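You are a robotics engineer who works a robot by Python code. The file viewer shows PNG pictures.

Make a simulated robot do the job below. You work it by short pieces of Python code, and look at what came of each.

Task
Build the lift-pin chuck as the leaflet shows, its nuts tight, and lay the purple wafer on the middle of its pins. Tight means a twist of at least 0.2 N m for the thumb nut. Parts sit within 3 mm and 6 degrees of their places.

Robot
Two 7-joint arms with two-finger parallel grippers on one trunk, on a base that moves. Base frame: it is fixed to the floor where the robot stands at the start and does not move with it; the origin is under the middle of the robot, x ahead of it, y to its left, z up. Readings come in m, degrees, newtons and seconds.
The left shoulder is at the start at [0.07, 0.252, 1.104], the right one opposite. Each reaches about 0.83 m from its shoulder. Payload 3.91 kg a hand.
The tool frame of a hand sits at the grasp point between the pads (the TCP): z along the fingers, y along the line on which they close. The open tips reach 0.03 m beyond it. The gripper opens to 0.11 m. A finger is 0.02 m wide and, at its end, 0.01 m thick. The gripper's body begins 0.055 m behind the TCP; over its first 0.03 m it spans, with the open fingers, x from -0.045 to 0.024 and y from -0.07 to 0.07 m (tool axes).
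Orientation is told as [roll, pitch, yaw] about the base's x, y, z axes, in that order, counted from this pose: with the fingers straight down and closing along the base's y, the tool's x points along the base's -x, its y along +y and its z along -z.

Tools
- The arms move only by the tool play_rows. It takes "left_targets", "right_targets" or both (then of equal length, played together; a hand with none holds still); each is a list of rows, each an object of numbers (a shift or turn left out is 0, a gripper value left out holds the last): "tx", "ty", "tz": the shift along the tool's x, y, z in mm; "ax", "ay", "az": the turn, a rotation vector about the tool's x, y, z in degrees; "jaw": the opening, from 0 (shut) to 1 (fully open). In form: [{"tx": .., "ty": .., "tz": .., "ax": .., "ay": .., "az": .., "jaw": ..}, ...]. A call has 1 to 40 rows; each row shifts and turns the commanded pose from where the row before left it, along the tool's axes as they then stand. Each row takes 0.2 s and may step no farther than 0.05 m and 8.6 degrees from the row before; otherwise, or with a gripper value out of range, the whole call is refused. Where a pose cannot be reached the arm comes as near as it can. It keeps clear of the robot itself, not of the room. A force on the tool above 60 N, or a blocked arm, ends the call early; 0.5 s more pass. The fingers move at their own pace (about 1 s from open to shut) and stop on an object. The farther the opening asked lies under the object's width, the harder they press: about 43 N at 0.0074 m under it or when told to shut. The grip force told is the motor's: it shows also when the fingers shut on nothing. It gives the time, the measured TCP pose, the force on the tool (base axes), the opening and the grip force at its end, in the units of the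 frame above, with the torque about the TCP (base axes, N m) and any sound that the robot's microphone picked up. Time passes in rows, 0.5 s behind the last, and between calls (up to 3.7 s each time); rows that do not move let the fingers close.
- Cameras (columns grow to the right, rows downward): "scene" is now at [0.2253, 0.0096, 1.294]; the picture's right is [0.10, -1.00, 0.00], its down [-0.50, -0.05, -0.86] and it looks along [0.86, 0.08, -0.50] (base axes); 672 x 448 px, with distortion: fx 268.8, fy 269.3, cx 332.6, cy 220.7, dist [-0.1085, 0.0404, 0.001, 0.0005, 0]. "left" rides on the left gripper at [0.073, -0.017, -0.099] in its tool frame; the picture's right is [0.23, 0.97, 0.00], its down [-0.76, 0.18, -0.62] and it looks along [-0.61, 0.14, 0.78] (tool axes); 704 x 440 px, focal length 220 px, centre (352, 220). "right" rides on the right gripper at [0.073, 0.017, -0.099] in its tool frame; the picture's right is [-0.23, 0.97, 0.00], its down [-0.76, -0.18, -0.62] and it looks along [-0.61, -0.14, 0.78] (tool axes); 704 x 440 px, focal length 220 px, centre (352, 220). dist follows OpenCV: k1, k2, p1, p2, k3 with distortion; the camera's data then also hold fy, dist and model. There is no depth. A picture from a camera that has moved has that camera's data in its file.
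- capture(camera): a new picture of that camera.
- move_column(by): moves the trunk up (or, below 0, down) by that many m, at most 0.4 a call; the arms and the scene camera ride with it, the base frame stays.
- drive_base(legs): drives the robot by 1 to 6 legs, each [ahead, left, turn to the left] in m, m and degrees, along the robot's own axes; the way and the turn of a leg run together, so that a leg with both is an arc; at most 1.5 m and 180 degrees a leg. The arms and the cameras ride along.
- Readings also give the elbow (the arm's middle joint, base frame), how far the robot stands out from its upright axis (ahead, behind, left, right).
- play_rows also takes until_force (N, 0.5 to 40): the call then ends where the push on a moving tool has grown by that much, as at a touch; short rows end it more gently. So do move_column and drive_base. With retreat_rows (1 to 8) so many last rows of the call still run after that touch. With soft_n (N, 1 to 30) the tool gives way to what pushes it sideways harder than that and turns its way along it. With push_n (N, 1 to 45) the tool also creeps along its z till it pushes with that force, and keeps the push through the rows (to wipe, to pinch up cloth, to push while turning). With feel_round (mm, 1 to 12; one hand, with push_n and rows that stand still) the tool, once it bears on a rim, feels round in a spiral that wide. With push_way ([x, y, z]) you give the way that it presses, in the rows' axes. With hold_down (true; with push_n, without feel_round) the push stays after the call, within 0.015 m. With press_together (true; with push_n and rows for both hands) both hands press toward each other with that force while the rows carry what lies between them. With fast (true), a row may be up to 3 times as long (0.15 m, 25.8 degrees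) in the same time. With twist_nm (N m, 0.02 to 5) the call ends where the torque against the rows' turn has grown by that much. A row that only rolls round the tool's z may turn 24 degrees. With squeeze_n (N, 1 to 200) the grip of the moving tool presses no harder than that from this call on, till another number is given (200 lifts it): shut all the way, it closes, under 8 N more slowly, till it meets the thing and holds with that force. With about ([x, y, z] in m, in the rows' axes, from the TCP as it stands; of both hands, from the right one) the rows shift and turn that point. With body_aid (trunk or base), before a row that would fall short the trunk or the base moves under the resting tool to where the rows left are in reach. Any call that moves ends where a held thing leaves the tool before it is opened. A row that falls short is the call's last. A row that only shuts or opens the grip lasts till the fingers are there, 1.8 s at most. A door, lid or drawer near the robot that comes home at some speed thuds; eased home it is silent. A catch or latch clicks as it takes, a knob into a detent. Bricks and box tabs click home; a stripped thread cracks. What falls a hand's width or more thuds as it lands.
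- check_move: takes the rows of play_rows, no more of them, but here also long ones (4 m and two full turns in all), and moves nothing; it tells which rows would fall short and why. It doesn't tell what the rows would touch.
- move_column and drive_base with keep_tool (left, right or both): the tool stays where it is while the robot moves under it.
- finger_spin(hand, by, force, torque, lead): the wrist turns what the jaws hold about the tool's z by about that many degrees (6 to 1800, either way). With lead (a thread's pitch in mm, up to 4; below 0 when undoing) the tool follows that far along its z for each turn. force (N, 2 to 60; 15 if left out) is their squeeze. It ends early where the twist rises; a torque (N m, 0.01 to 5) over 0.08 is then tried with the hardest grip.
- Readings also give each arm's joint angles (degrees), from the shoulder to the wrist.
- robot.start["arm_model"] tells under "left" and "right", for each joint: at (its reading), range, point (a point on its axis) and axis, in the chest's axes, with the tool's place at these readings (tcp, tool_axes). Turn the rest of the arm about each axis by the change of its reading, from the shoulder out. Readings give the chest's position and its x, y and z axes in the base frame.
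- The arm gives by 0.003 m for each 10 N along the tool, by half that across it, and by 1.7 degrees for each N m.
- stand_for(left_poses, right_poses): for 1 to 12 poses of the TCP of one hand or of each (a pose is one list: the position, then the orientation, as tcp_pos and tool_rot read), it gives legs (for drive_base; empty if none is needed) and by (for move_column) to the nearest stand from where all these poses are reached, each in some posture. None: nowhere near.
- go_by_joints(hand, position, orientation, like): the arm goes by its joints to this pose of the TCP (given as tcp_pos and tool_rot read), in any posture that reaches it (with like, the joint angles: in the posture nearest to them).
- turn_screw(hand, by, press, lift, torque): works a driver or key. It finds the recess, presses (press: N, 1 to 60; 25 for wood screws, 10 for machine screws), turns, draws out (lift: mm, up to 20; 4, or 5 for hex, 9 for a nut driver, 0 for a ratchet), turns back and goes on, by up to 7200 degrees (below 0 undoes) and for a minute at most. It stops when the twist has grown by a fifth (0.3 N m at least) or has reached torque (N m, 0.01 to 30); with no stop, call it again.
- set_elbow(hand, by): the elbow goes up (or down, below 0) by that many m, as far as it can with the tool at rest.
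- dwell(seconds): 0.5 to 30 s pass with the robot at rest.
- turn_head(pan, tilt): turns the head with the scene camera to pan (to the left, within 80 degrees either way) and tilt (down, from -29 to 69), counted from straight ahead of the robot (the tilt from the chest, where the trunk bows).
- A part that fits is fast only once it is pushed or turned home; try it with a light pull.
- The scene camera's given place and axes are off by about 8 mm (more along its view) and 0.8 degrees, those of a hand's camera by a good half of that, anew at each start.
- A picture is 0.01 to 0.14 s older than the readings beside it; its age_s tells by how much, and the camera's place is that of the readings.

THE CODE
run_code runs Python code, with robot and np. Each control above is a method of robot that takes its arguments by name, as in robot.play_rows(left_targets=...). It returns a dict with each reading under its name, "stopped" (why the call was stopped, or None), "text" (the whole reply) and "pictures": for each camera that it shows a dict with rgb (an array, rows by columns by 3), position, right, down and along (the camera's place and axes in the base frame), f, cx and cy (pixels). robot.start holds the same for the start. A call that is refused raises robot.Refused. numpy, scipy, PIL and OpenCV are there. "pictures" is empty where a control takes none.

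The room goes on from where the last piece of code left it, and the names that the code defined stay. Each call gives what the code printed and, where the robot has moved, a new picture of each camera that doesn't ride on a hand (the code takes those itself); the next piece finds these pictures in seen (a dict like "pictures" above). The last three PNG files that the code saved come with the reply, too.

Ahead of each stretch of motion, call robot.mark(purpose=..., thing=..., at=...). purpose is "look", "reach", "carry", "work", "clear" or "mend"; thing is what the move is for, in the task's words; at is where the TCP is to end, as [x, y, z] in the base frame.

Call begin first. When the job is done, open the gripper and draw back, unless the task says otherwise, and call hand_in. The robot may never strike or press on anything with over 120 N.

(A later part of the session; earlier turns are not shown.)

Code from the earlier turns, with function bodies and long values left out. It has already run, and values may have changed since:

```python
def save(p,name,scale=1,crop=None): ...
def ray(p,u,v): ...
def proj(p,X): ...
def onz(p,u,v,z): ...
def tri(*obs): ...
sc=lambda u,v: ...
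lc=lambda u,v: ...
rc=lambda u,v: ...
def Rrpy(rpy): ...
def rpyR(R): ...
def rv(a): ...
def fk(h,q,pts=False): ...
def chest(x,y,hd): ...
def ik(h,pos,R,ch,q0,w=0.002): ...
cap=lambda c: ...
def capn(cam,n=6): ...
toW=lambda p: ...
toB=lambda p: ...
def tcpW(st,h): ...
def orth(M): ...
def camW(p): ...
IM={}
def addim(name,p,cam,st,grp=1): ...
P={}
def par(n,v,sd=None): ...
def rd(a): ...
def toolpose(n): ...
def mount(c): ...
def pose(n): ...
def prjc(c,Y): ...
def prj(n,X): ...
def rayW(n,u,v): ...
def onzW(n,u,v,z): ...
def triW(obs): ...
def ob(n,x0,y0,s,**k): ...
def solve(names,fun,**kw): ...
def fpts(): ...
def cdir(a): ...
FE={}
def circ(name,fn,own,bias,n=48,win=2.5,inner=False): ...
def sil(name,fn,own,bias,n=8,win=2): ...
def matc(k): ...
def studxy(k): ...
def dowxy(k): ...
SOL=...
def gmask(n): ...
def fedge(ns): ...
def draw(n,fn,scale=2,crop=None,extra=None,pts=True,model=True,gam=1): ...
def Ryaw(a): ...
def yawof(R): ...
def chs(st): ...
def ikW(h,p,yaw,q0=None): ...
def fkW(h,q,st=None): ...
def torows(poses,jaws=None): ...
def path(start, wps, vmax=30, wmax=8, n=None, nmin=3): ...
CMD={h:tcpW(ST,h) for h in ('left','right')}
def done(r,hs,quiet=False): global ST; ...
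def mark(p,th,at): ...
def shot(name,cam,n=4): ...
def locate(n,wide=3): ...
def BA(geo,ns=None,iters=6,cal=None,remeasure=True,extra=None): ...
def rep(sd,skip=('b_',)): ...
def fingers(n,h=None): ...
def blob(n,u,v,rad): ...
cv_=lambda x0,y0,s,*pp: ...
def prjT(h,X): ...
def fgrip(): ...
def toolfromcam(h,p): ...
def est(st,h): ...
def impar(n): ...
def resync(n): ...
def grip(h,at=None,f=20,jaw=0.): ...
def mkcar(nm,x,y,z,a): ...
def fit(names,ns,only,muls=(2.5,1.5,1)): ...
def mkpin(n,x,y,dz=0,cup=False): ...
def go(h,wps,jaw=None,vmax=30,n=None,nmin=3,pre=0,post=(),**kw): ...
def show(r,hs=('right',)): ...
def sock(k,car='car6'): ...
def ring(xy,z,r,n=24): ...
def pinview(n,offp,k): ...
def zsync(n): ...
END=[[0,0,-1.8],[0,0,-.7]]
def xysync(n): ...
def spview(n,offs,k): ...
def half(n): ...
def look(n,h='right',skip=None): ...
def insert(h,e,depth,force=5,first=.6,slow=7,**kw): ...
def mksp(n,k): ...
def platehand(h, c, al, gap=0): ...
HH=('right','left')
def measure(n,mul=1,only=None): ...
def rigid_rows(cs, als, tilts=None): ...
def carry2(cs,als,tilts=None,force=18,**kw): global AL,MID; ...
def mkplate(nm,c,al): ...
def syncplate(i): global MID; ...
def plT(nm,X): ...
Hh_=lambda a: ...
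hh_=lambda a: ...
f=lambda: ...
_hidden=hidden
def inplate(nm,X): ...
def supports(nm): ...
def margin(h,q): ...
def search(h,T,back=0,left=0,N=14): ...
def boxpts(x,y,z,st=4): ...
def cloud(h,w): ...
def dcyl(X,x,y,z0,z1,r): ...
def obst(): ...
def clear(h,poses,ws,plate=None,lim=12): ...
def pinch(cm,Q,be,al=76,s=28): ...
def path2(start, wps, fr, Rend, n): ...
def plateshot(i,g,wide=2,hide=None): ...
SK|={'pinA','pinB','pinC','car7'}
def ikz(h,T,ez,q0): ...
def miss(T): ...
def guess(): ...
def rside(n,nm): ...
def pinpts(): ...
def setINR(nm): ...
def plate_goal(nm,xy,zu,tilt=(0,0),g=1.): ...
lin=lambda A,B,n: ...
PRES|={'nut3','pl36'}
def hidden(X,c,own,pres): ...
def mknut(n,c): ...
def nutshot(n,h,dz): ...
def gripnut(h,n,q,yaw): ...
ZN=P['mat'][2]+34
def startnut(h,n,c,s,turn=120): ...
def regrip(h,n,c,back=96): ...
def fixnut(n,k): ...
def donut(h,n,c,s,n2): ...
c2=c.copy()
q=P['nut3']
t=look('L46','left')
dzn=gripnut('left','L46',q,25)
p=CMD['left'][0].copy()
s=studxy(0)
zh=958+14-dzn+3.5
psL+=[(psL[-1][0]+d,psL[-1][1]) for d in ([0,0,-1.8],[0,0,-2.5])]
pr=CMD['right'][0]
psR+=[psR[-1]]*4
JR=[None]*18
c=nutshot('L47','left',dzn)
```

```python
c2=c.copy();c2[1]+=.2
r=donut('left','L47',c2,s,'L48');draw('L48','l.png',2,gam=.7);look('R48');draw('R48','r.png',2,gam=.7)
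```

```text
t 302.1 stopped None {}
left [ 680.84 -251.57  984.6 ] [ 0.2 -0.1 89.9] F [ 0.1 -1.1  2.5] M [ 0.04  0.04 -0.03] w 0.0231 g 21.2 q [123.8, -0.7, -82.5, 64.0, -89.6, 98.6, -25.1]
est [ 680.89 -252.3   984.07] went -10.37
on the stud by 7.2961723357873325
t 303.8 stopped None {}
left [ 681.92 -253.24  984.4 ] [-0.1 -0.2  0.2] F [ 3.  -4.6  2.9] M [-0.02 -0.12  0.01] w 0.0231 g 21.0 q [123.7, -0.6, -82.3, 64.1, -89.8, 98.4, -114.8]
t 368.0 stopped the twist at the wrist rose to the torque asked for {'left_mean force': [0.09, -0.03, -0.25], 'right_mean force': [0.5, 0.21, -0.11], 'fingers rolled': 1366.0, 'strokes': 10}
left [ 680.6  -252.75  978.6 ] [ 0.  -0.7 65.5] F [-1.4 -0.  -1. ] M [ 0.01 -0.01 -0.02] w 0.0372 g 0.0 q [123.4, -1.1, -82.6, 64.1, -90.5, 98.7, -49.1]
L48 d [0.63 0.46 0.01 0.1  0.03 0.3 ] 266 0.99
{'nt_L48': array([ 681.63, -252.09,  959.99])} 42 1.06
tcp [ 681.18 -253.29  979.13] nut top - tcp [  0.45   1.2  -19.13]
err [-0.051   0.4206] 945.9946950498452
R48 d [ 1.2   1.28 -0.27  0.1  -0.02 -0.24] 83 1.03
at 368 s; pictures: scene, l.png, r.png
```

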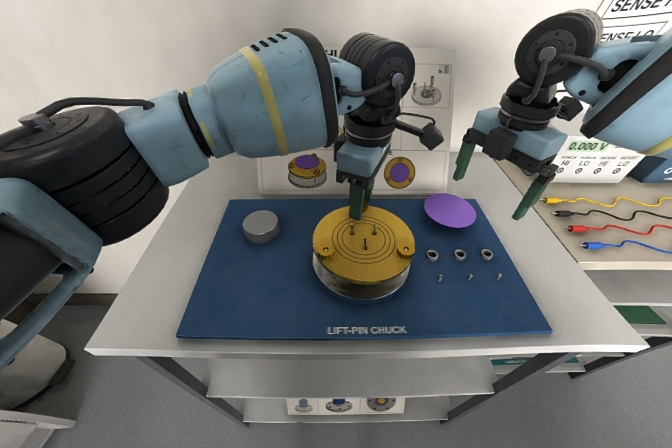

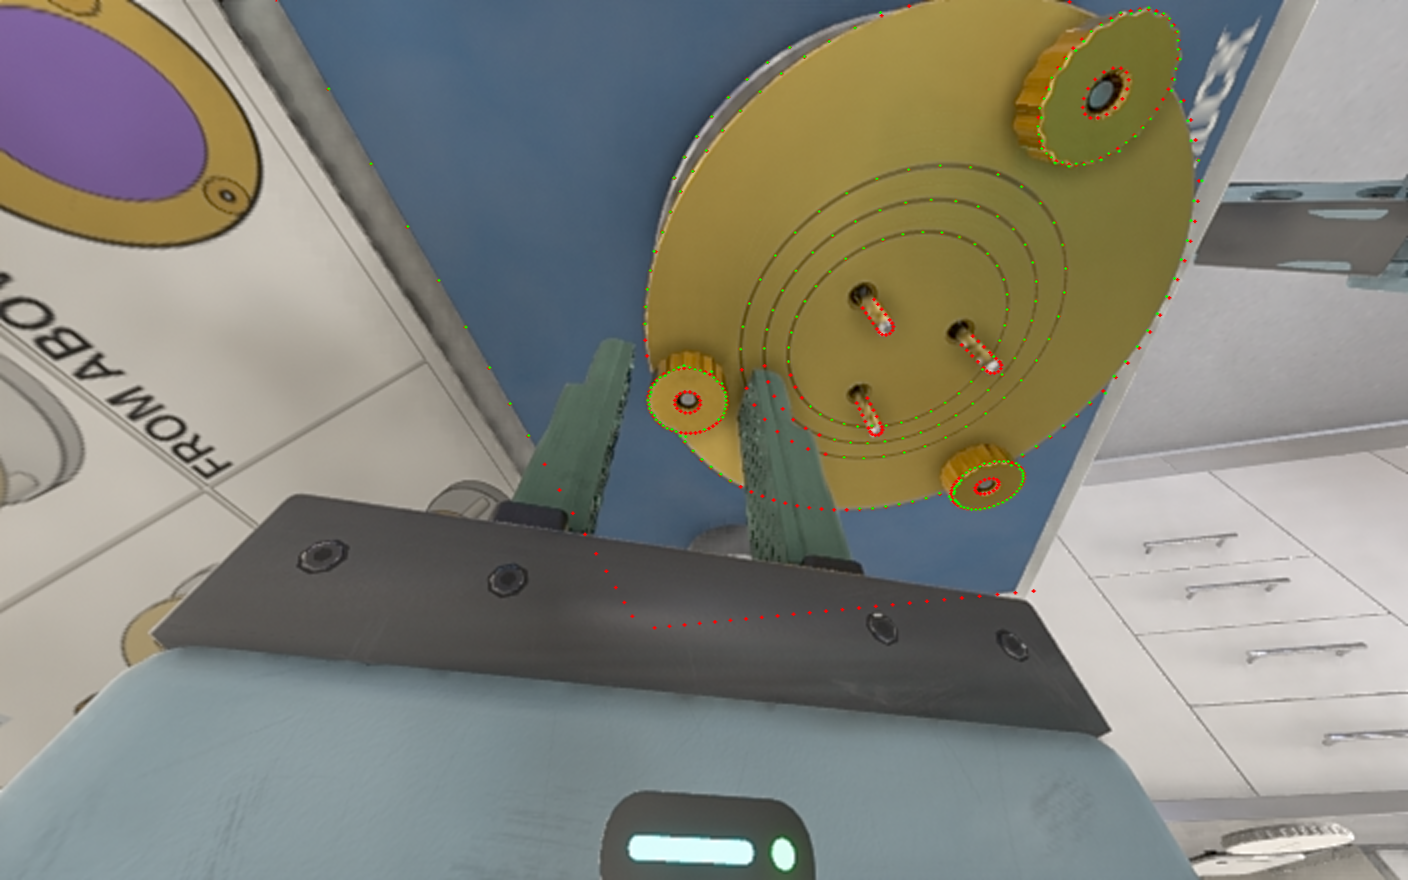

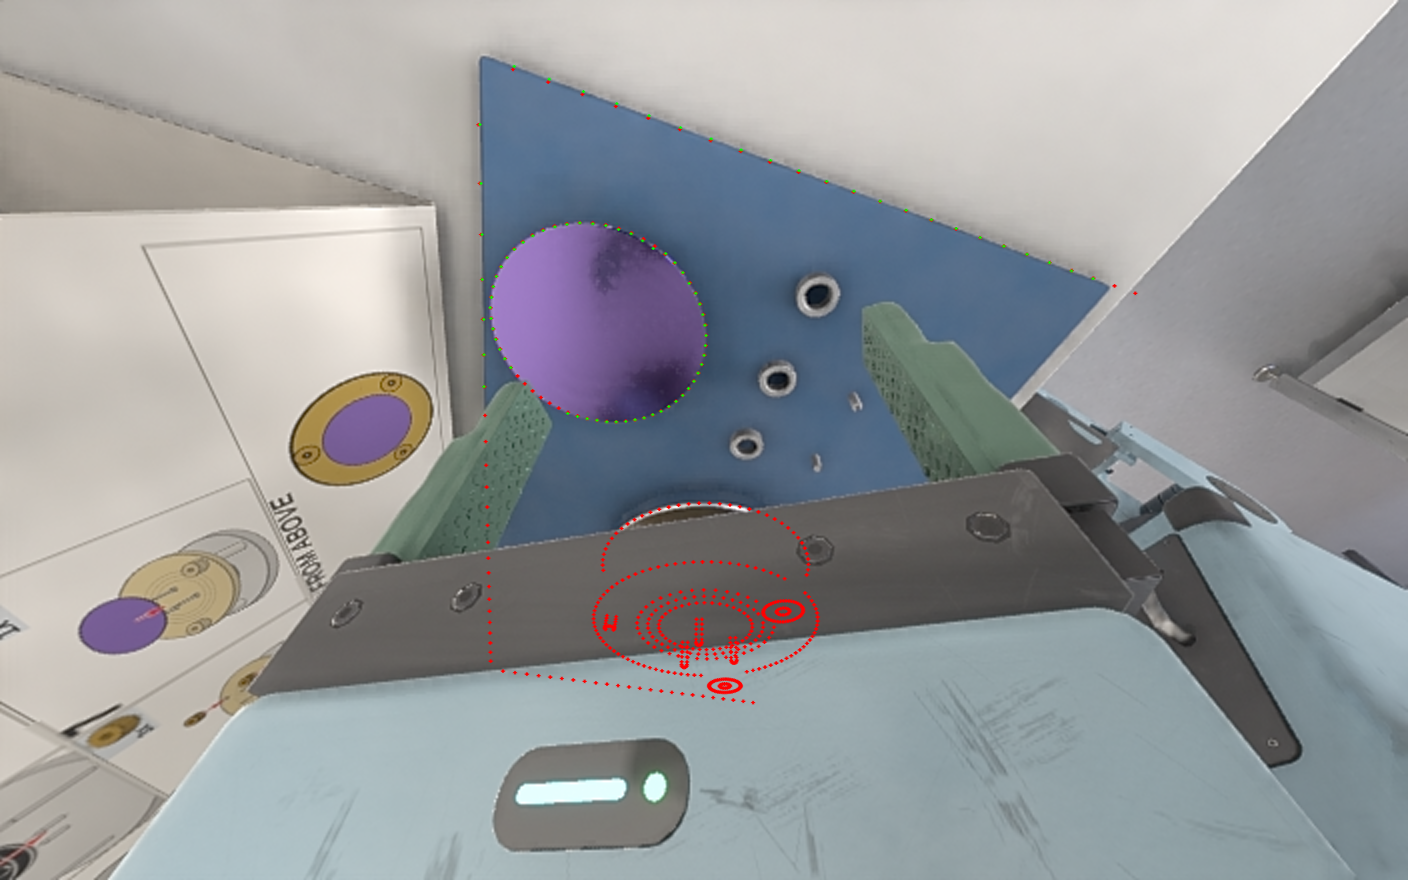

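```python
fixnut('nt_F',0);CMD['left']=toolpose('L48');p=CMD['left'][0].copy();t,R=toolpose('R48');CMD['right']=(t,R);q=P['wafer'][:2];ZW=P['wafer'][2]-6.5+29.8
psL=path(CMD['left'],[(p+[2,0,30],64),([665,-200,1045],45),([590,-60,1075],-10)],n=15)
psR=path(CMD['right'],[([*(q+[-4,-3]),975],120),([*q,952],120),([*q,ZW+2.5],120)],n=10);psR=[psR[0]]*3+psR+[(psR[-1][0]+d,psR[-1][1]) for d in ([0,0,-1.8],[0,0,-2.5])]
mark('reach','purple wafer',[*q,ZW])
r=done(robot.play_rows(right_targets=torows(psR),left_targets=torows(psL)),HH);CMD['right']=psR[-1];CMD['left']=psL[-1]
t=look('R49');R=toolpose('R49')[1];print('wafer in tool',R.T@(P['wafer'][:3]-t),rpyR(R));look('L49','left');look('S49','scene');draw('R49','r.png',2,gam=.7);draw('L49','l.png',2,gam=.7,model=False)
for n in ('L47','L48'): IM[n]['skip']=set(SK)|{'nt_'+n}
IM['L48']['pres']=IM['L48']['pres']-{'nt_L48'}|{'nt_F'}
sd=BA(['nt_L','nt_R','nt_F','pl36'],['L47','L48','L49','S49','R43'],cal=[]);rep(sd,('d_',))
```

```text
t 371.4 stopped None {}
right [ 721.75 -436.16  935.4 ] [ -0.1   0.1 119.9] F [ 0.2  0.  -0.6] M [0.02 0.   0.03] w 0.11 g 0.1 q [118.9, 35.8, -84.5, 80.5, -91.6, 94.6, 104.6]
left [ 592.26  -60.1  1073.9 ] [ -0.2   0.  -10.3] F [-0.4 -0.3 -0.3] M [-0.   -0.01  0.02] w 0.0372 g 0.0 q [137.1, 35.7, -83.7, 104.0, -71.7, 102.0, -119.2]
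R49 d [ 0.54  0.49 -0.22  0.15 -0.05 -0.15] 77 1.12
wafer in tool [-1.2203 -1.0949 23.5926] [ -0.3063  -0.0256 119.7915]
L49 d [-0.45  1.39 -0.   -0.02  0.03  0.09] 434 0.85
S49 d [ 0.24 -0.25  0.16 -0.02  0.02  0.06] 387 0.66
nt_L [ 582.48 -195.82  960.68] +- [0.13 0.14 0.16]
nt_R [ 582.6  -310.04  960.73] +- [0.13 0.11 0.17]
nt_F [ 681.59 -252.7   960.78] +- [0.15 0.14 0.19]
pl36 [ 615.47 -253.18  947.21   -3.06    0.12   -0.16] +- [0.09 0.09 0.14 0.72 0.08 0.08]
at 371 s; pictures: scene, r.png, l.png
```

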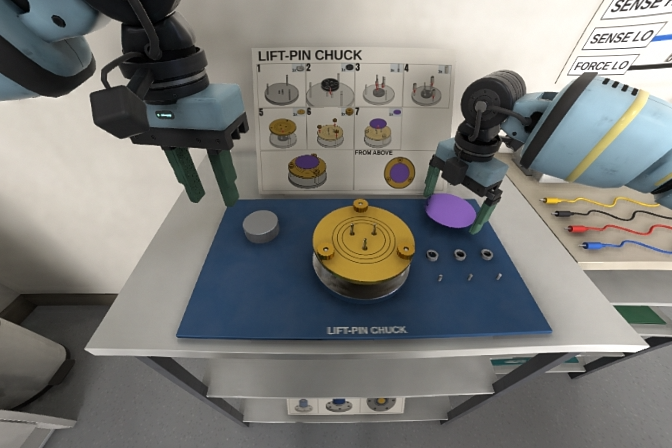

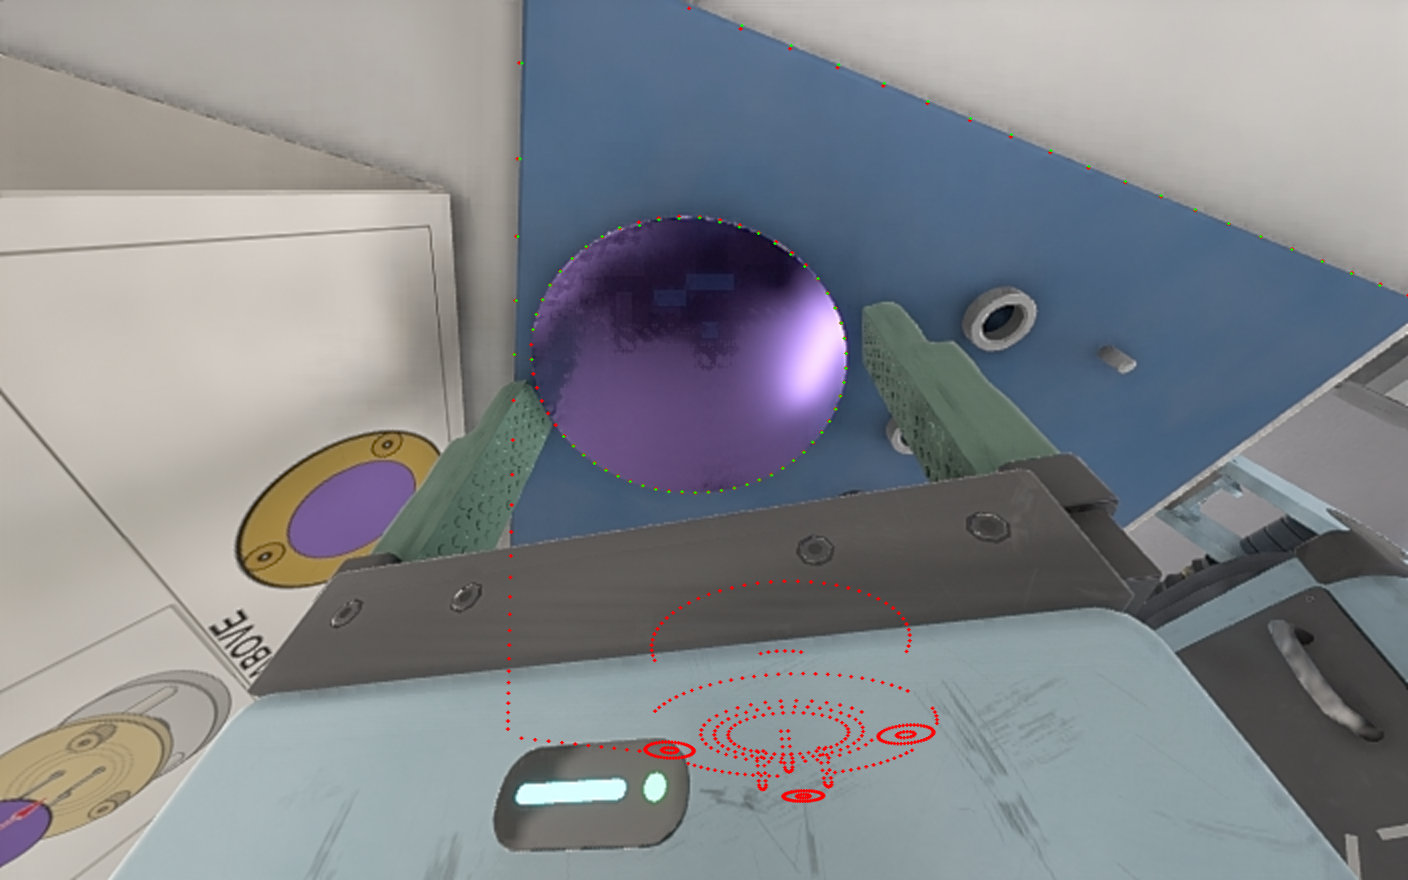

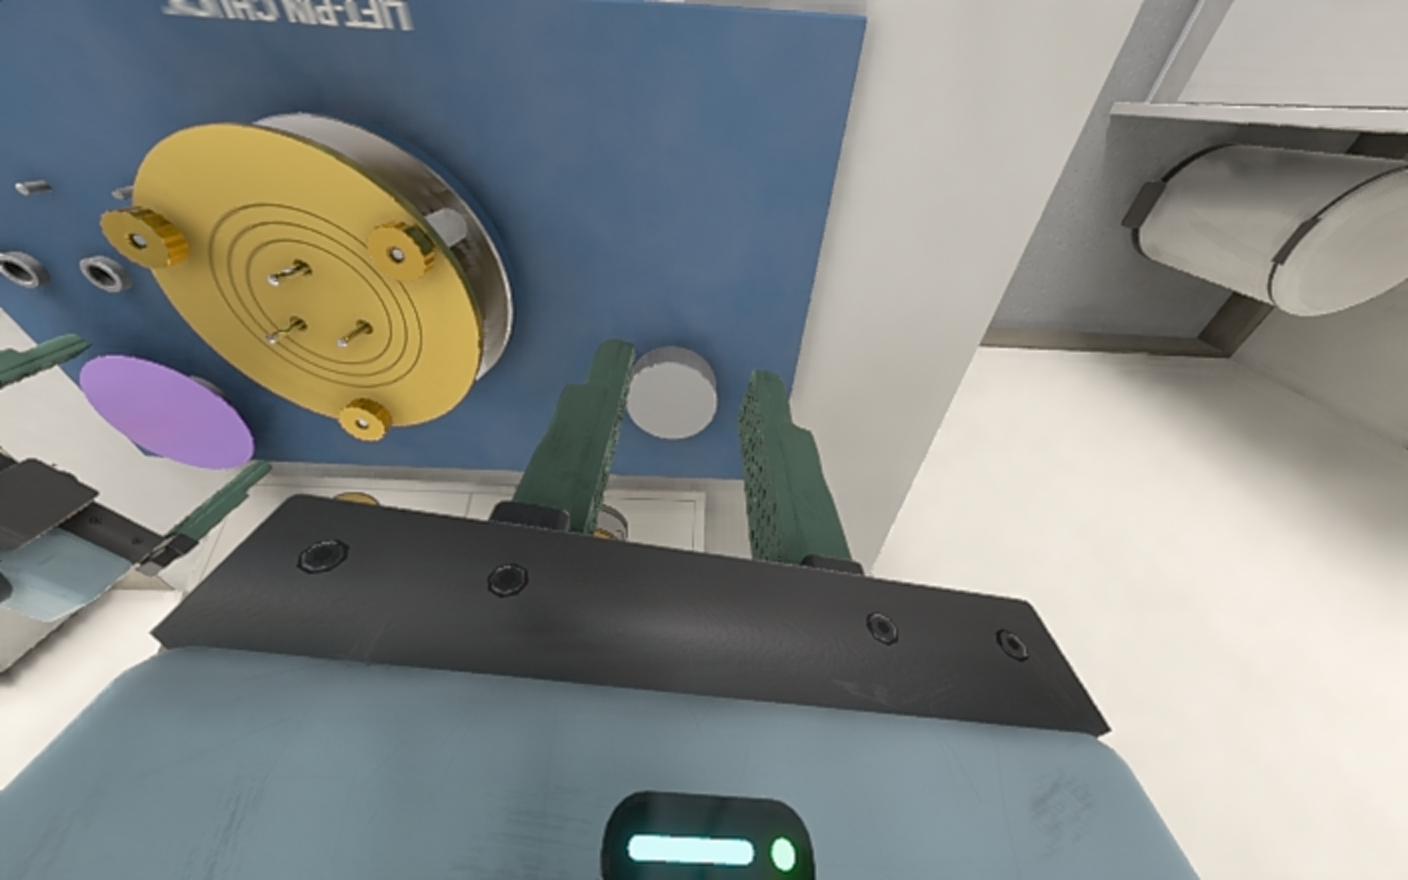

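```python
t,R=toolpose('R49');CMD['right']=(t,CMD['right'][1]);WIN=R.T@(P['wafer'][:3]-t);WIN[1]=0
r=grip('right',None,5);assert .096<r['right_gripper_width']<.102
PRES.discard('wafer');XY=(P['base'][:2]+np.mean([P[n][:2] for n in ('pinA','pinB','pinC')],0))/2
mark('carry','purple wafer',[*XY,969.5+23.6])
p=CMD['right'][0].copy();go('right',[(p+[0,0,12],120)],n=3)
def wafshot(i,g=None):
    nm='waf%d'%i;ns=['R%d'%i,'L%d'%i,'S%d'%i]
    for n,c in zip(ns,('right','left','scene')): shot(n,c);IM[n]['pres'].add(nm);IM[n]['skip']=set(SK)|{nm}
    t,R=IM[ns[0]]['ref'];par(nm,[*(t+R@WIN if g is None else g),0,0],5)
    FE[nm]=dict(g=lambda s,c:np.stack([50.04*np.cos(s),50.04*np.sin(s),0*s],1)@rd([*P[nm][3:],0]).T+P[nm][:3],s=np.arange(90)*2*np.pi/90,own=nm,bias='waf',win=2.5,inner=False)
    SOL[nm+'_s']=lambda:[(*P[nm][:2],P[nm][2]-1,P[nm][2],51)]
    for n in ns: IM[n]['pres'].add(nm+'_s');locate(n,2);IM[n]['skip']=set(SK)
    fit([nm],ns,{nm},(2.5,1.5,1));BA([nm],ns,cal=[]);rep(BA([nm],ns,cal=[]));t,R=toolpose(ns[0]);print('in tool',R.T@(P[nm][:3]-t));return P[nm]
def hidden(X,c,own,pres):
    if own[:3]=='waf' and own!='wafer': return _hidden(X,c,own,{o for o in pres if o[:3]!='waf'})
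    if own[:2]=='pl' and own!='plate': return _hidden(X,c,own,{o for o in pres if o[:3] in ('nut','nt_','waf')})
    return _hidden(X,c,own,pres)
wafshot(50);draw('R50','r.png',2,gam=.7)
```

```text
t 372.3 stopped None {'left_mean force': [-0.01, 0.07, 0.1], 'right_mean force': [0.07, 0.4, -0.06]}
right [ 721.85 -436.19  935.4 ] [ -0.1   0.1 119.9] F [-0.1  0.1  0. ] M [-0.02  0.01  0.01] w 0.099 g 6.0 q [118.9, 35.8, -84.5, 80.5, -91.6, 94.6, 104.6]
t 373.3 stopped None {}
right [ 722.38 -435.09  947.1 ] [ -0.1   0.  119.9] F [-0.6  0.4 -0.8] M [ 0.   -0.03  0.  ] w 0.099 g 5.2 q [119.9, 35.6, -84.0, 80.4, -91.0, 95.8, 104.8]
  rows 3 est [ 721.77 -435.58  946.91] off aim [-0.53  0.64  0.1 ]
R50 d [ 0.27  1.   -0.    0.01  0.    0.08] 24 0.58
L50 d [-0.36  1.18  0.35  0.04  0.02  0.06] 381 0.76
S50 d [ 0.39 -0.49  0.1   0.01 -0.02  0.03] 366 0.65
{'waf50': array([ 721.48, -433.08,  923.41,   -0.07,    0.73])} 167 0.74
waf50 [ 721.21 -433.11  923.59    0.05    0.73] +- [0.23 0.16 0.23 0.16 0.19]
d_R50 [-0.01  0.87  0.36  0.06 -0.02  0.05] +- [0.24 0.14 0.32 0.08 0.08 0.04]
d_L50 [-0.38  1.19  0.27  0.02  0.01  0.06] +- [0.22 0.15 0.18 0.04 0.05 0.05]
d_S50 [ 0.43 -0.58  0.06  0.01 -0.02  0.06] +- [0.36 0.46 0.4  0.04 0.06 0.07]
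in tool [-1.656  -0.2241 23.6863]
at 373 s; pictures: scene, r.png
```

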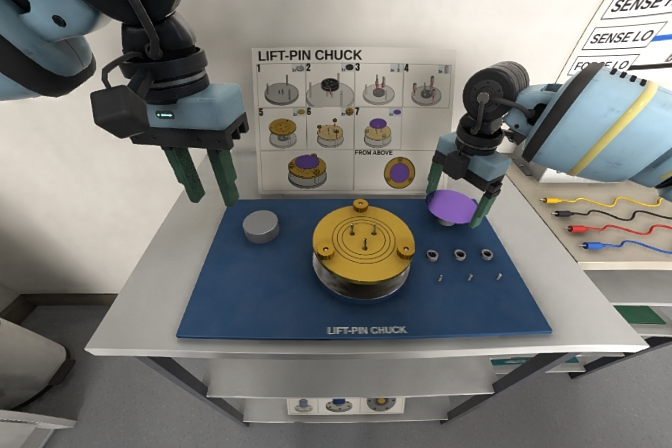

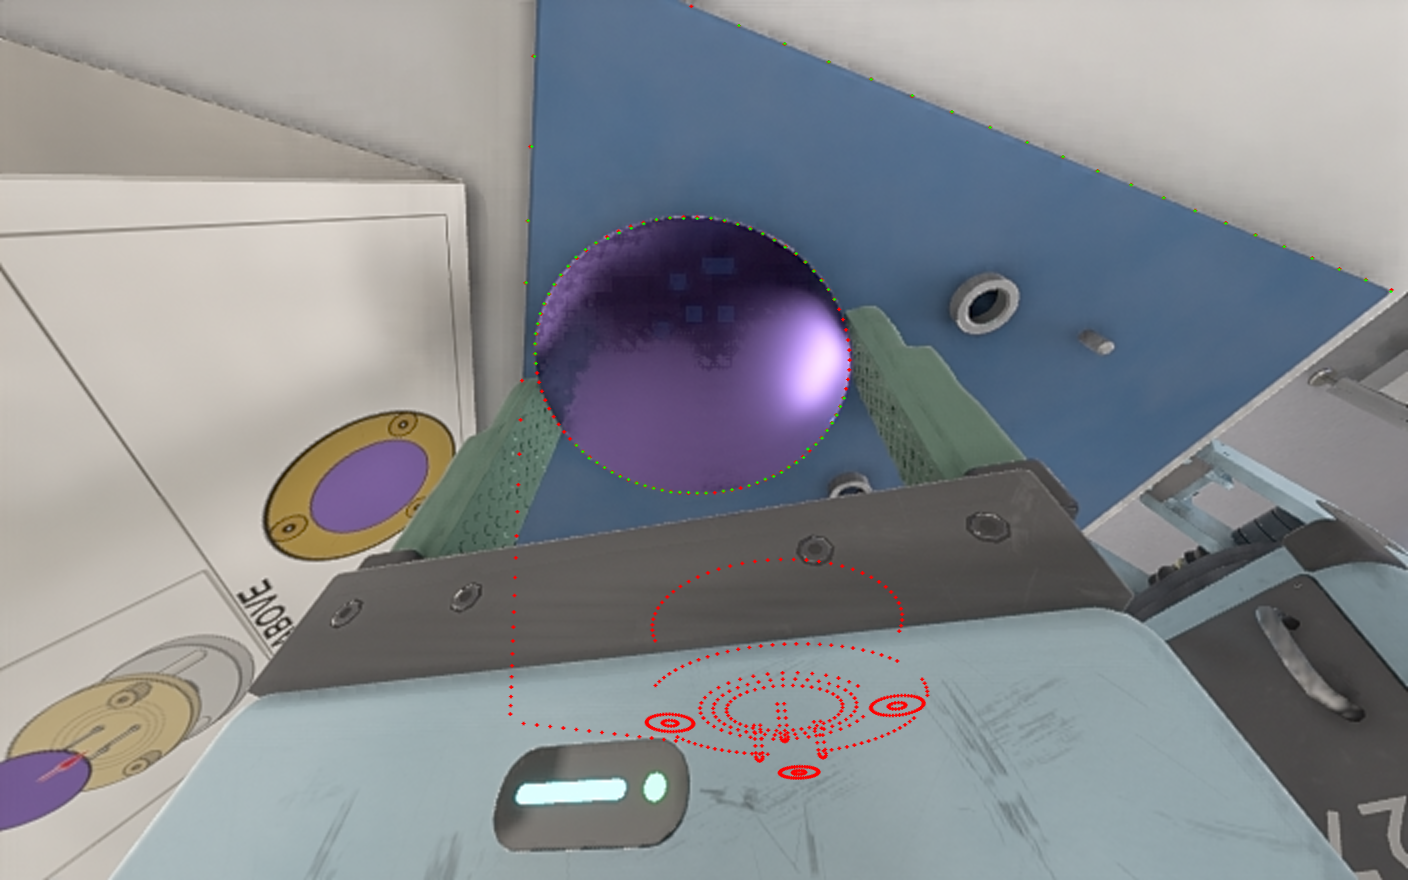

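```python
t,R=toolpose('R50');WIN=R.T@(P['waf50'][:3]-t);half('R50');p=CMD['right'][0].copy();g=np.r_[XY,973.5]-Ryaw(120)@WIN
wp=[([714,-422,992],120),([680,-362,1022],120),(g+[9,-15,19],120),(g+[0,0,2.5],120)]
print(robot.check_move(right_targets=torows(path(CMD['right'],wp,16)))['text'])
go('right',wp,vmax=16,post=END)
w=wafshot(51);print('err',w[:2]-XY);draw('R51','r.png',2,gam=.7);draw('L51','l.png',4,(0,30,300,260),gam=.7,model=False)
```

```text
every row is in reach
t 378.0 stopped None {}
right [ 615.   -255.37  996.4 ] [ -0.1   0.1 119.9] F [ 0.1 -0.1  0.1] M [ 0.01 -0.01 -0.01] w 0.099 g 5.7 q [124.8, 19.4, -81.9, 95.3, -84.4, 99.2, 136.7]
  rows 22 est [ 615.46 -255.33  996.16] off aim [-0.54 -1.08 -1.03]
R51 d [ 1.31  0.74  1.12  0.09 -0.02  0.04] 138 0.98
L51 d [-0.47  0.85  0.64  0.05  0.   -0.01] 184 0.89
S51 d [ 1.15 -0.44  0.29  0.01  0.07  0.04] 223 0.8
{'waf51': array([ 616.04, -253.04,  973.65,   -0.43,    0.36])} 174 0.94
waf51 [ 616.04 -253.06  973.58   -0.43    0.37] +- [0.1  0.09 0.12 0.15 0.18]
d_R51 [ 1.26  0.69  1.11  0.07 -0.03  0.03] +- [0.08 0.07 0.12 0.06 0.05 0.05]
d_L51 [-0.37  0.92  0.47  0.02  0.02 -0.01] +- [0.24 0.19 0.2  0.05 0.06 0.06]
d_S51 [ 0.96 -0.22  0.09  0.    0.03  0.02] +- [0.41 0.45 0.41 0.04 0.07 0.07]
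in tool [-1.727  -0.1277 23.687 ]
err [ 0.6719 -0.3535]
at 378 s; pictures: scene, r.png, l.png
```

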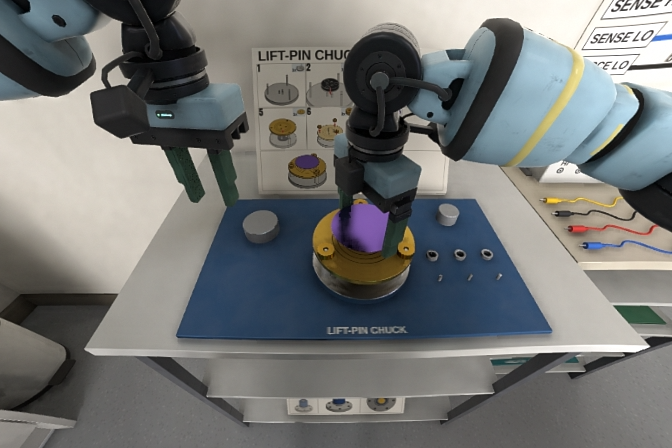

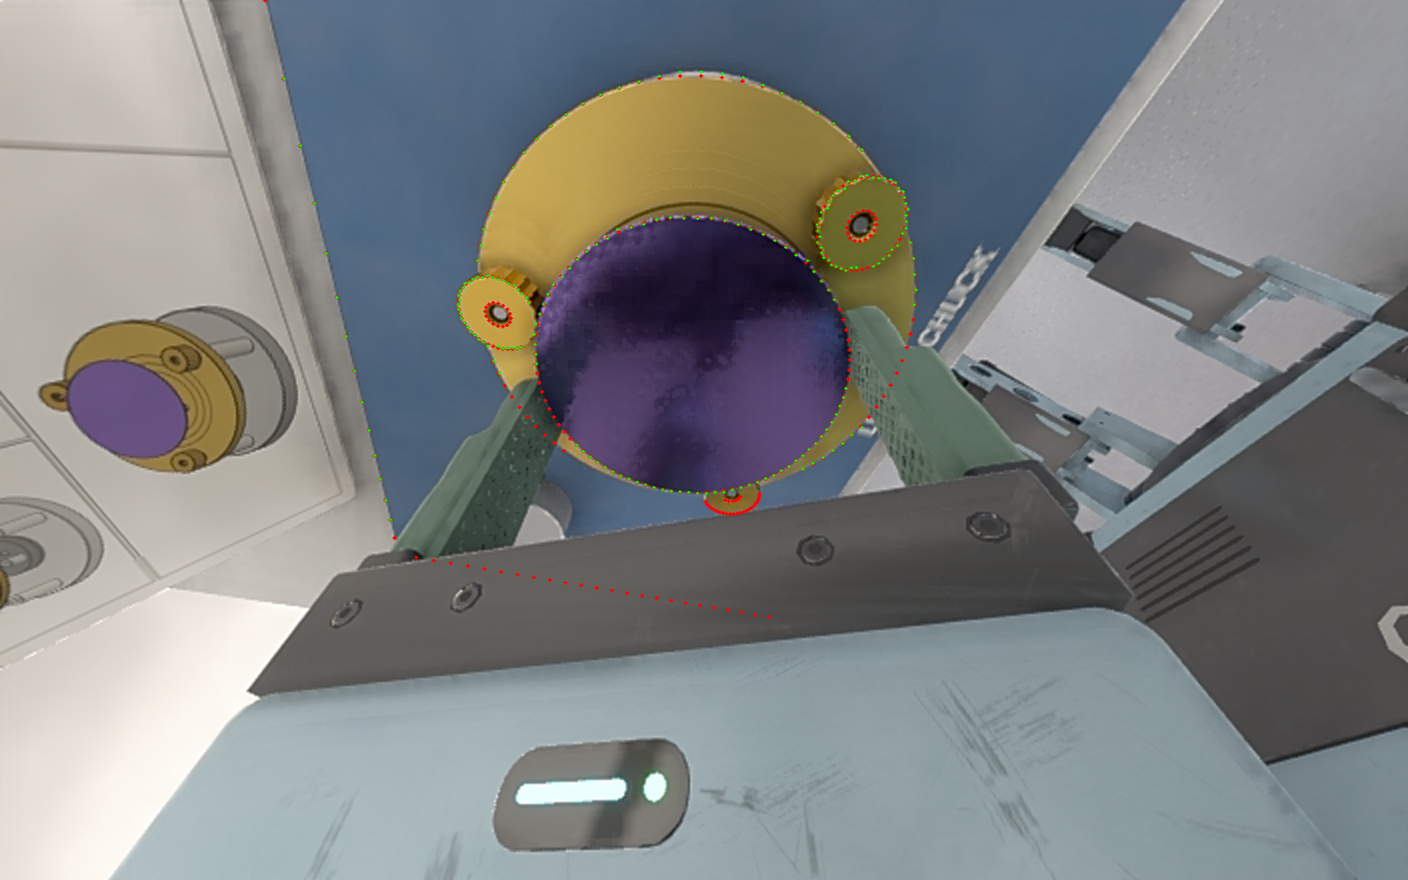

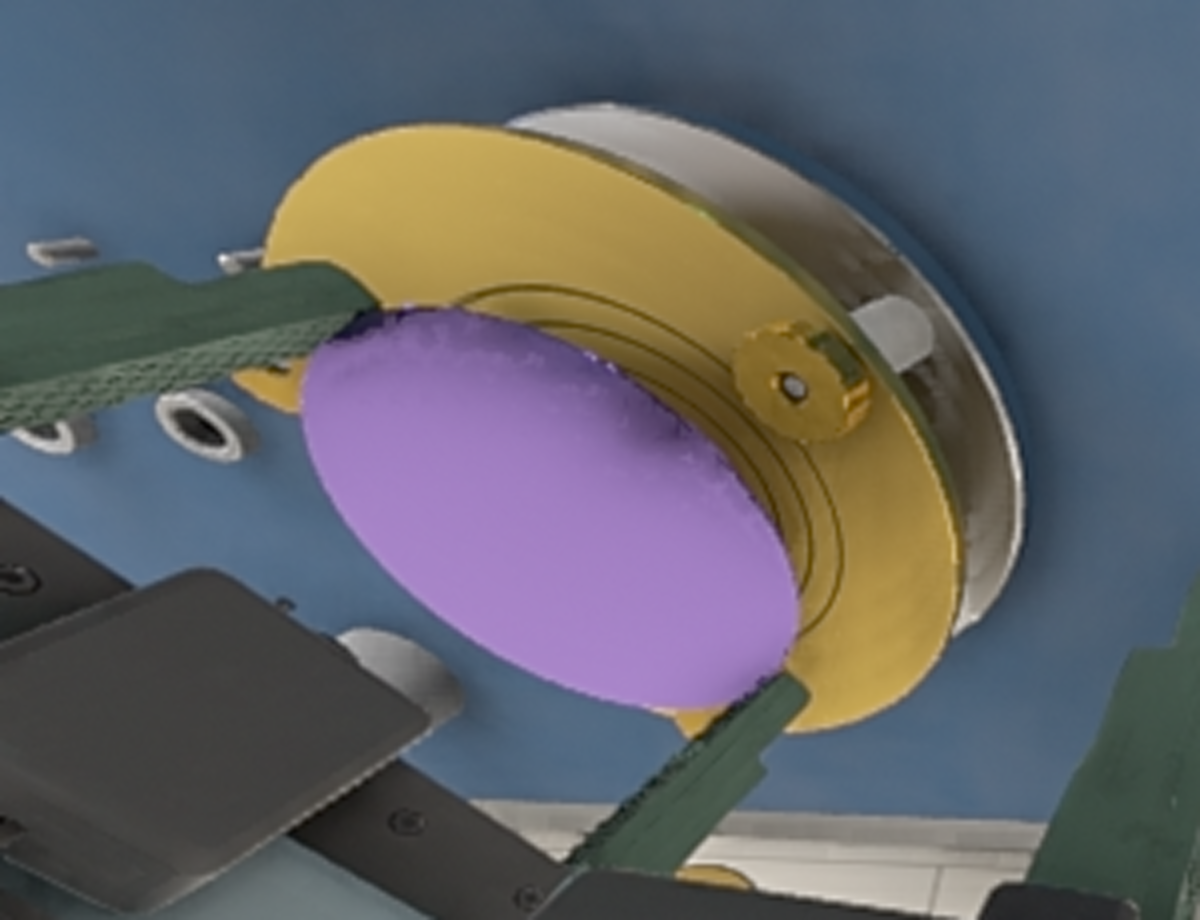

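```python
xysync('R51');p=CMD['right'][0].copy();d=-(w[:2]-XY)*.7
go('right',[(p+[*d,-1.5],120),(p+[*d,-4.5],120)],n=6,until_force=1.8)
w=wafshot(52);print('err',w[:2]-XY)
```

```text
t 379.8 stopped stopped in row 6 (right hand): the force on the tool changed by as much as was asked; the commanded pose now lies on the row's line, as far along as the tool got {}
right [ 614.83 -254.9   992.2 ] [ -0.1   0.1 119.9] F [ 0.   0.1 -0.4] M [-0.01  0.02  0.  ] w 0.099 g 5.7 q [124.4, 19.5, -82.1, 95.7, -84.8, 98.8, 136.9]
  rows 6 est [ 614.97 -254.87  991.94] off aim [-1.28 -0.47 -0.83]
R52 d [1.13 0.39 0.58 0.08 0.03 0.03] 147 0.95
L52 d [-0.3   0.76  0.54  0.05  0.   -0.06] 183 0.89
S52 d [ 1.15 -0.42  0.27  0.01  0.07  0.04] 220 0.77
{'waf52': array([ 615.4 , -253.04,  968.94,   -0.33,    0.3 ])} 173 1.08
waf52 [ 615.41 -253.02  968.9    -0.32    0.36] +- [0.1  0.09 0.13 0.16 0.2 ]
d_R52 [1.08 0.38 0.6  0.06 0.01 0.02] +- [0.08 0.07 0.11 0.06 0.05 0.05]
d_L52 [-0.32  0.84  0.41  0.02  0.02 -0.03] +- [0.24 0.2  0.2  0.05 0.06 0.06]
d_S52 [ 1.02 -0.26  0.12  0.01  0.04  0.02] +- [0.41 0.45 0.41 0.04 0.07 0.07]
in tool [-1.5991 -0.1034 23.6361]
err [ 0.0399 -0.3139]
at 380 s; pictures: scene
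```

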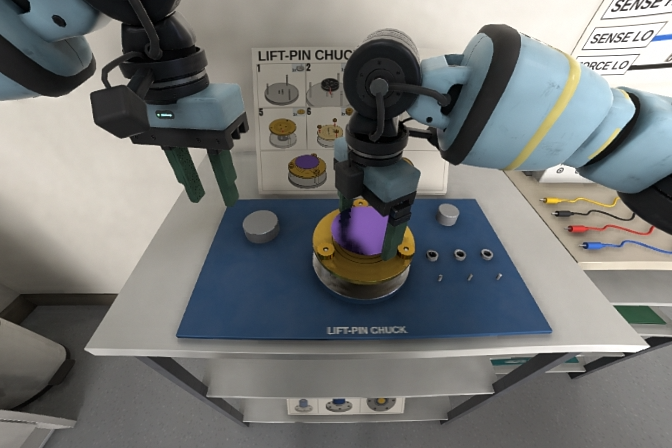

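```python
xysync('R52');p=CMD['right'][0].copy();mark('clear','purple wafer',[600,-370,1075])
r=done(robot.play_rows(right_targets=[{'jaw':103/110},{'jaw':1.}]),('right',))
F=np.linalg.norm(r['right_mean force']);print(F,est(r,'right')[0]-IM['R52']['ref'][0]);assert r['right_gripper_width']>.108 and F<1.5
go('right',[(p+[0,0,28],120),([610,-295,1058],120),([600,-370,1075],120)],vmax=20)
w=wafshot(53,P['waf52'][:3]);print('err',w[:2]-XY,w[:2]-P['base'][:2])
sd=BA(['nt_L','nt_R','nt_F','pl36'],['R53','L53','S53'],cal=[]);rep(sd,('d_',))
draw('R53','r.png',2,gam=.8,model=False);draw('L53','l.png',4,(0,30,300,260),gam=.8,model=False);draw('S53','s.png',4,(220,120,520,330),model=False)
```

```text
t 380.6 stopped None {'left_mean force': [-0.13, 0.16, 0.0], 'right_mean force': [0.1, -0.09, 0.11]}
right [ 614.83 -254.9   992.1 ] [ -0.1   0.1 119.9] F [0.6 0.5 0.3] M [-0.03 -0.   -0.01] w 0.1099 g 0.0 q [124.4, 19.5, -82.1, 95.7, -84.8, 98.8, 136.9]
0.17378147196982768 [ 0.    0.   -0.04]
t 383.3 stopped None {}
right [ 600.46 -368.15 1075.6 ] [ -0.1   0.  119.9] F [0.2 0.  0.3] M [ 0.    0.   -0.02] w 0.1099 g 0.1 q [136.5, 36.8, -83.0, 102.8, -72.8, 103.1, 128.9]
  rows 11 est [ 600.12 -368.62 1075.68] off aim [0.12 1.38 0.68]
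R53 d [ 0.27  0.66  0.05  0.1  -0.15  0.12] 153 0.77
L53 d [-0.33  0.69  0.38  0.07  0.05  0.01] 260 0.7
S53 d [ 0.67 -0.62  0.1   0.01  0.01  0.05] 307 0.69
{'waf53': array([ 615.43, -253.29,  968.56,   -0.08,    0.14])} 241 0.88
waf53 [ 615.41 -253.24  968.58   -0.07    0.11] +- [0.11 0.12 0.13 0.15 0.18]
d_R53 [ 0.29  0.6   0.44  0.06 -0.08  0.05] +- [0.22 0.22 0.3  0.07 0.06 0.07]
d_L53 [-0.31  0.73  0.32  0.05  0.05  0.  ] +- [0.22 0.13 0.18 0.04 0.05 0.05]
d_S53 [ 0.59 -0.59  0.07  0.02 -0.    0.03] +- [0.36 0.44 0.39 0.04 0.06 0.07]
in tool [-91.8662 -69.8445 107.9091]
err [ 0.0443 -0.5367] [-0.1531 -0.46  ]
nt_L [ 582.35 -195.7   960.99] +- [0.21 0.21 0.34]
nt_R [ 582.5  -309.85  961.05] +- [0.13 0.15 0.16]
nt_F [ 681.72 -252.94  960.63] +- [0.49 0.38 0.48]
pl36 [ 615.51 -253.09  946.97   -0.77    0.29    0.09] +- [0.12 0.12 0.16 1.47 0.16 0.16]
at 383 s; pictures: scene, r.png, l.png, s.png
```

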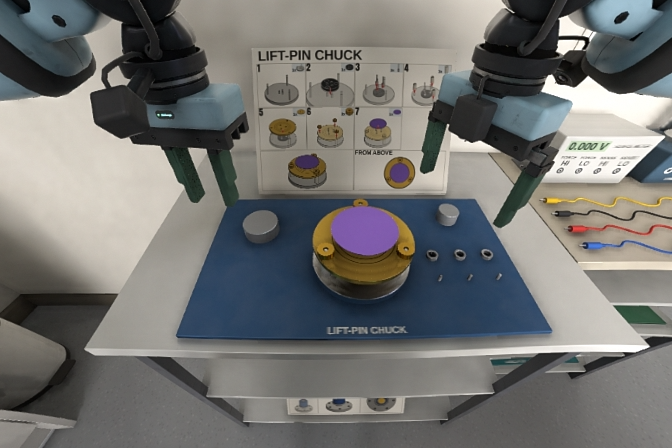

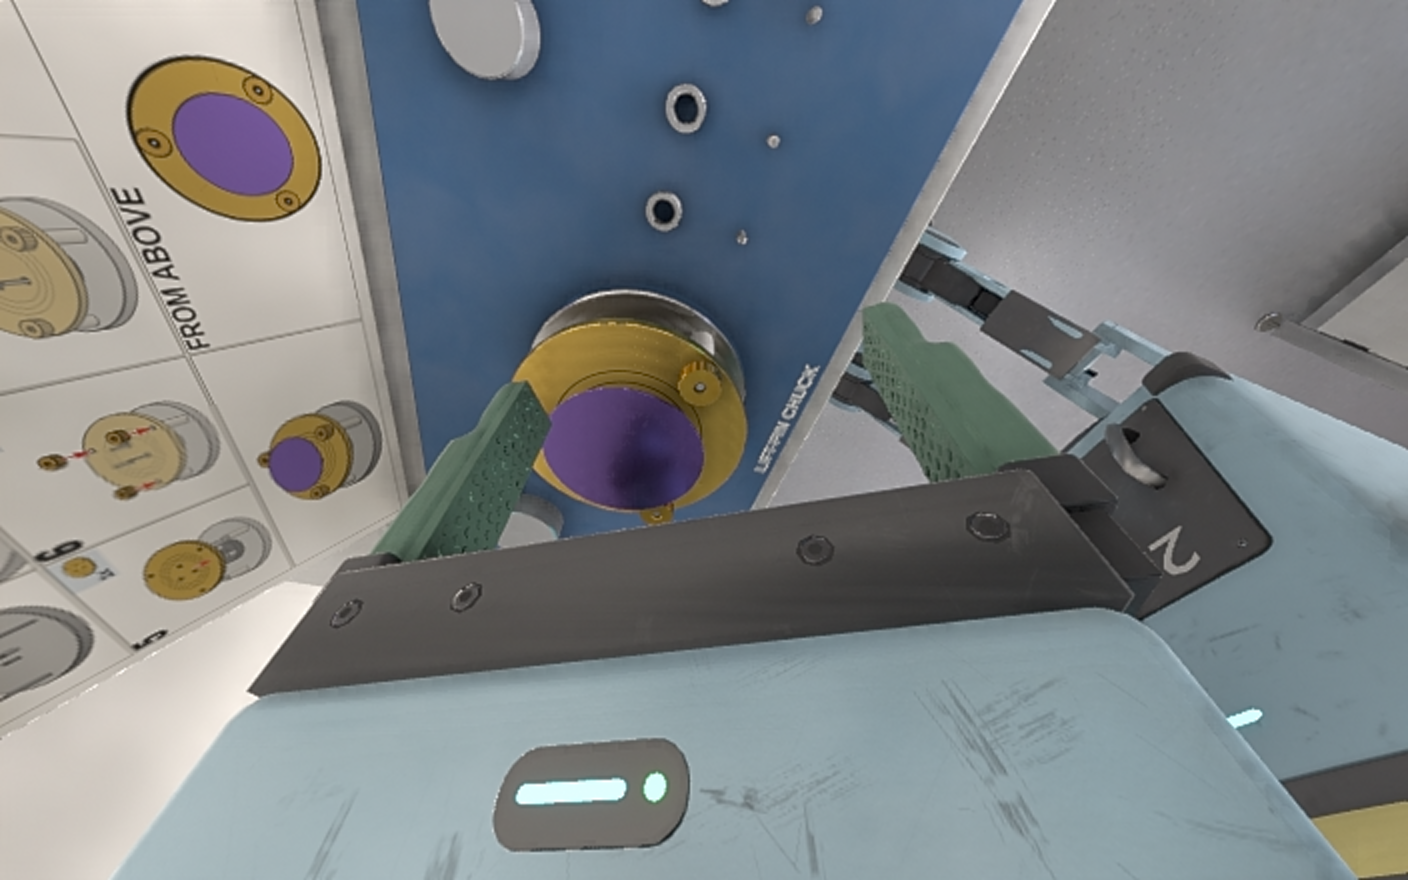

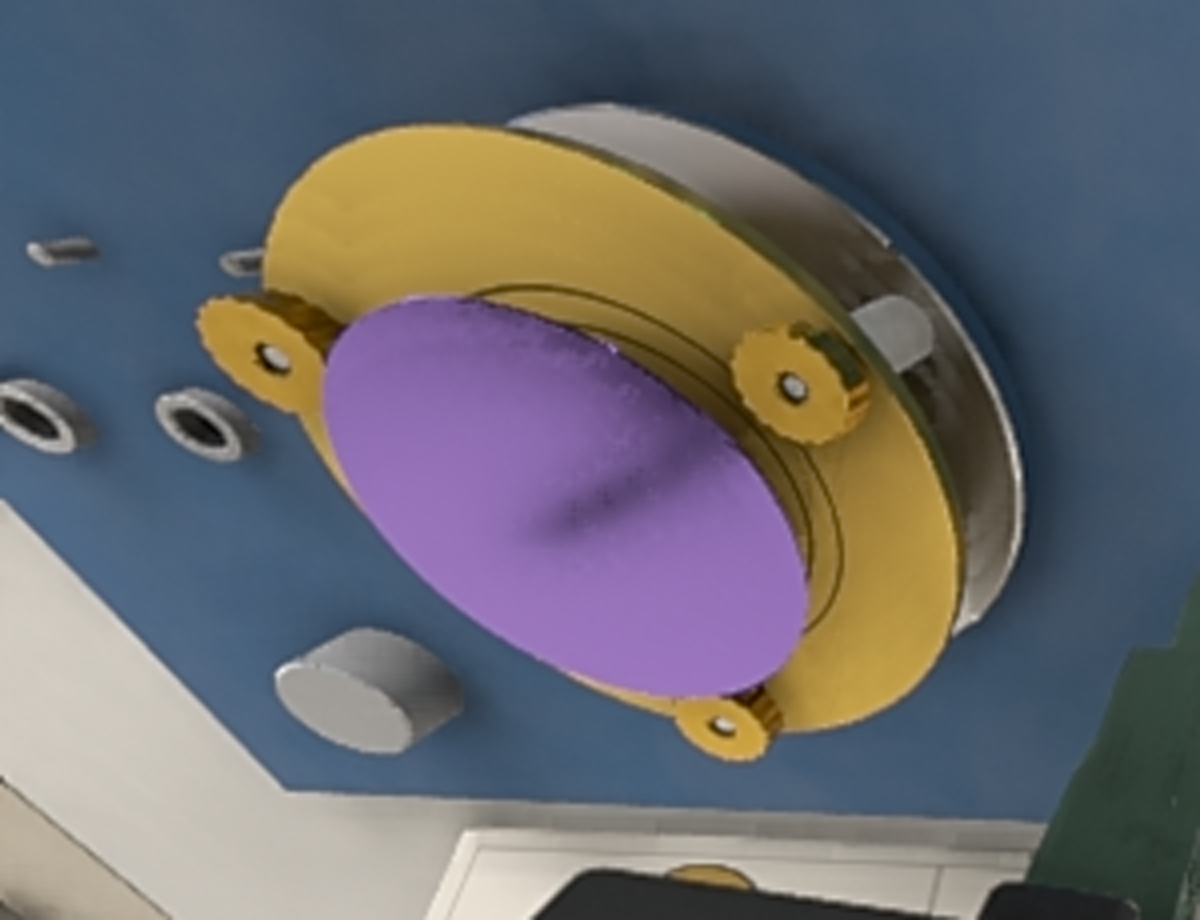

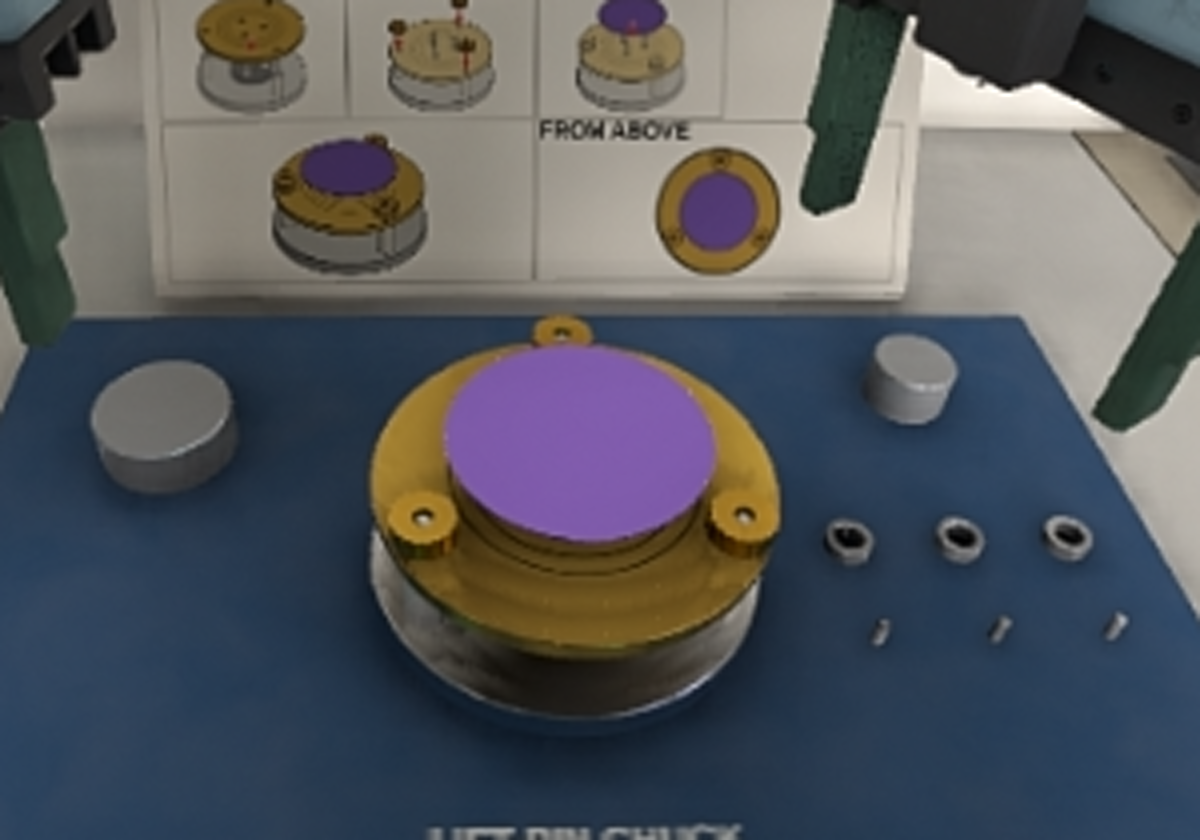

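Request:
hand_in()

```text
Handed in.
```

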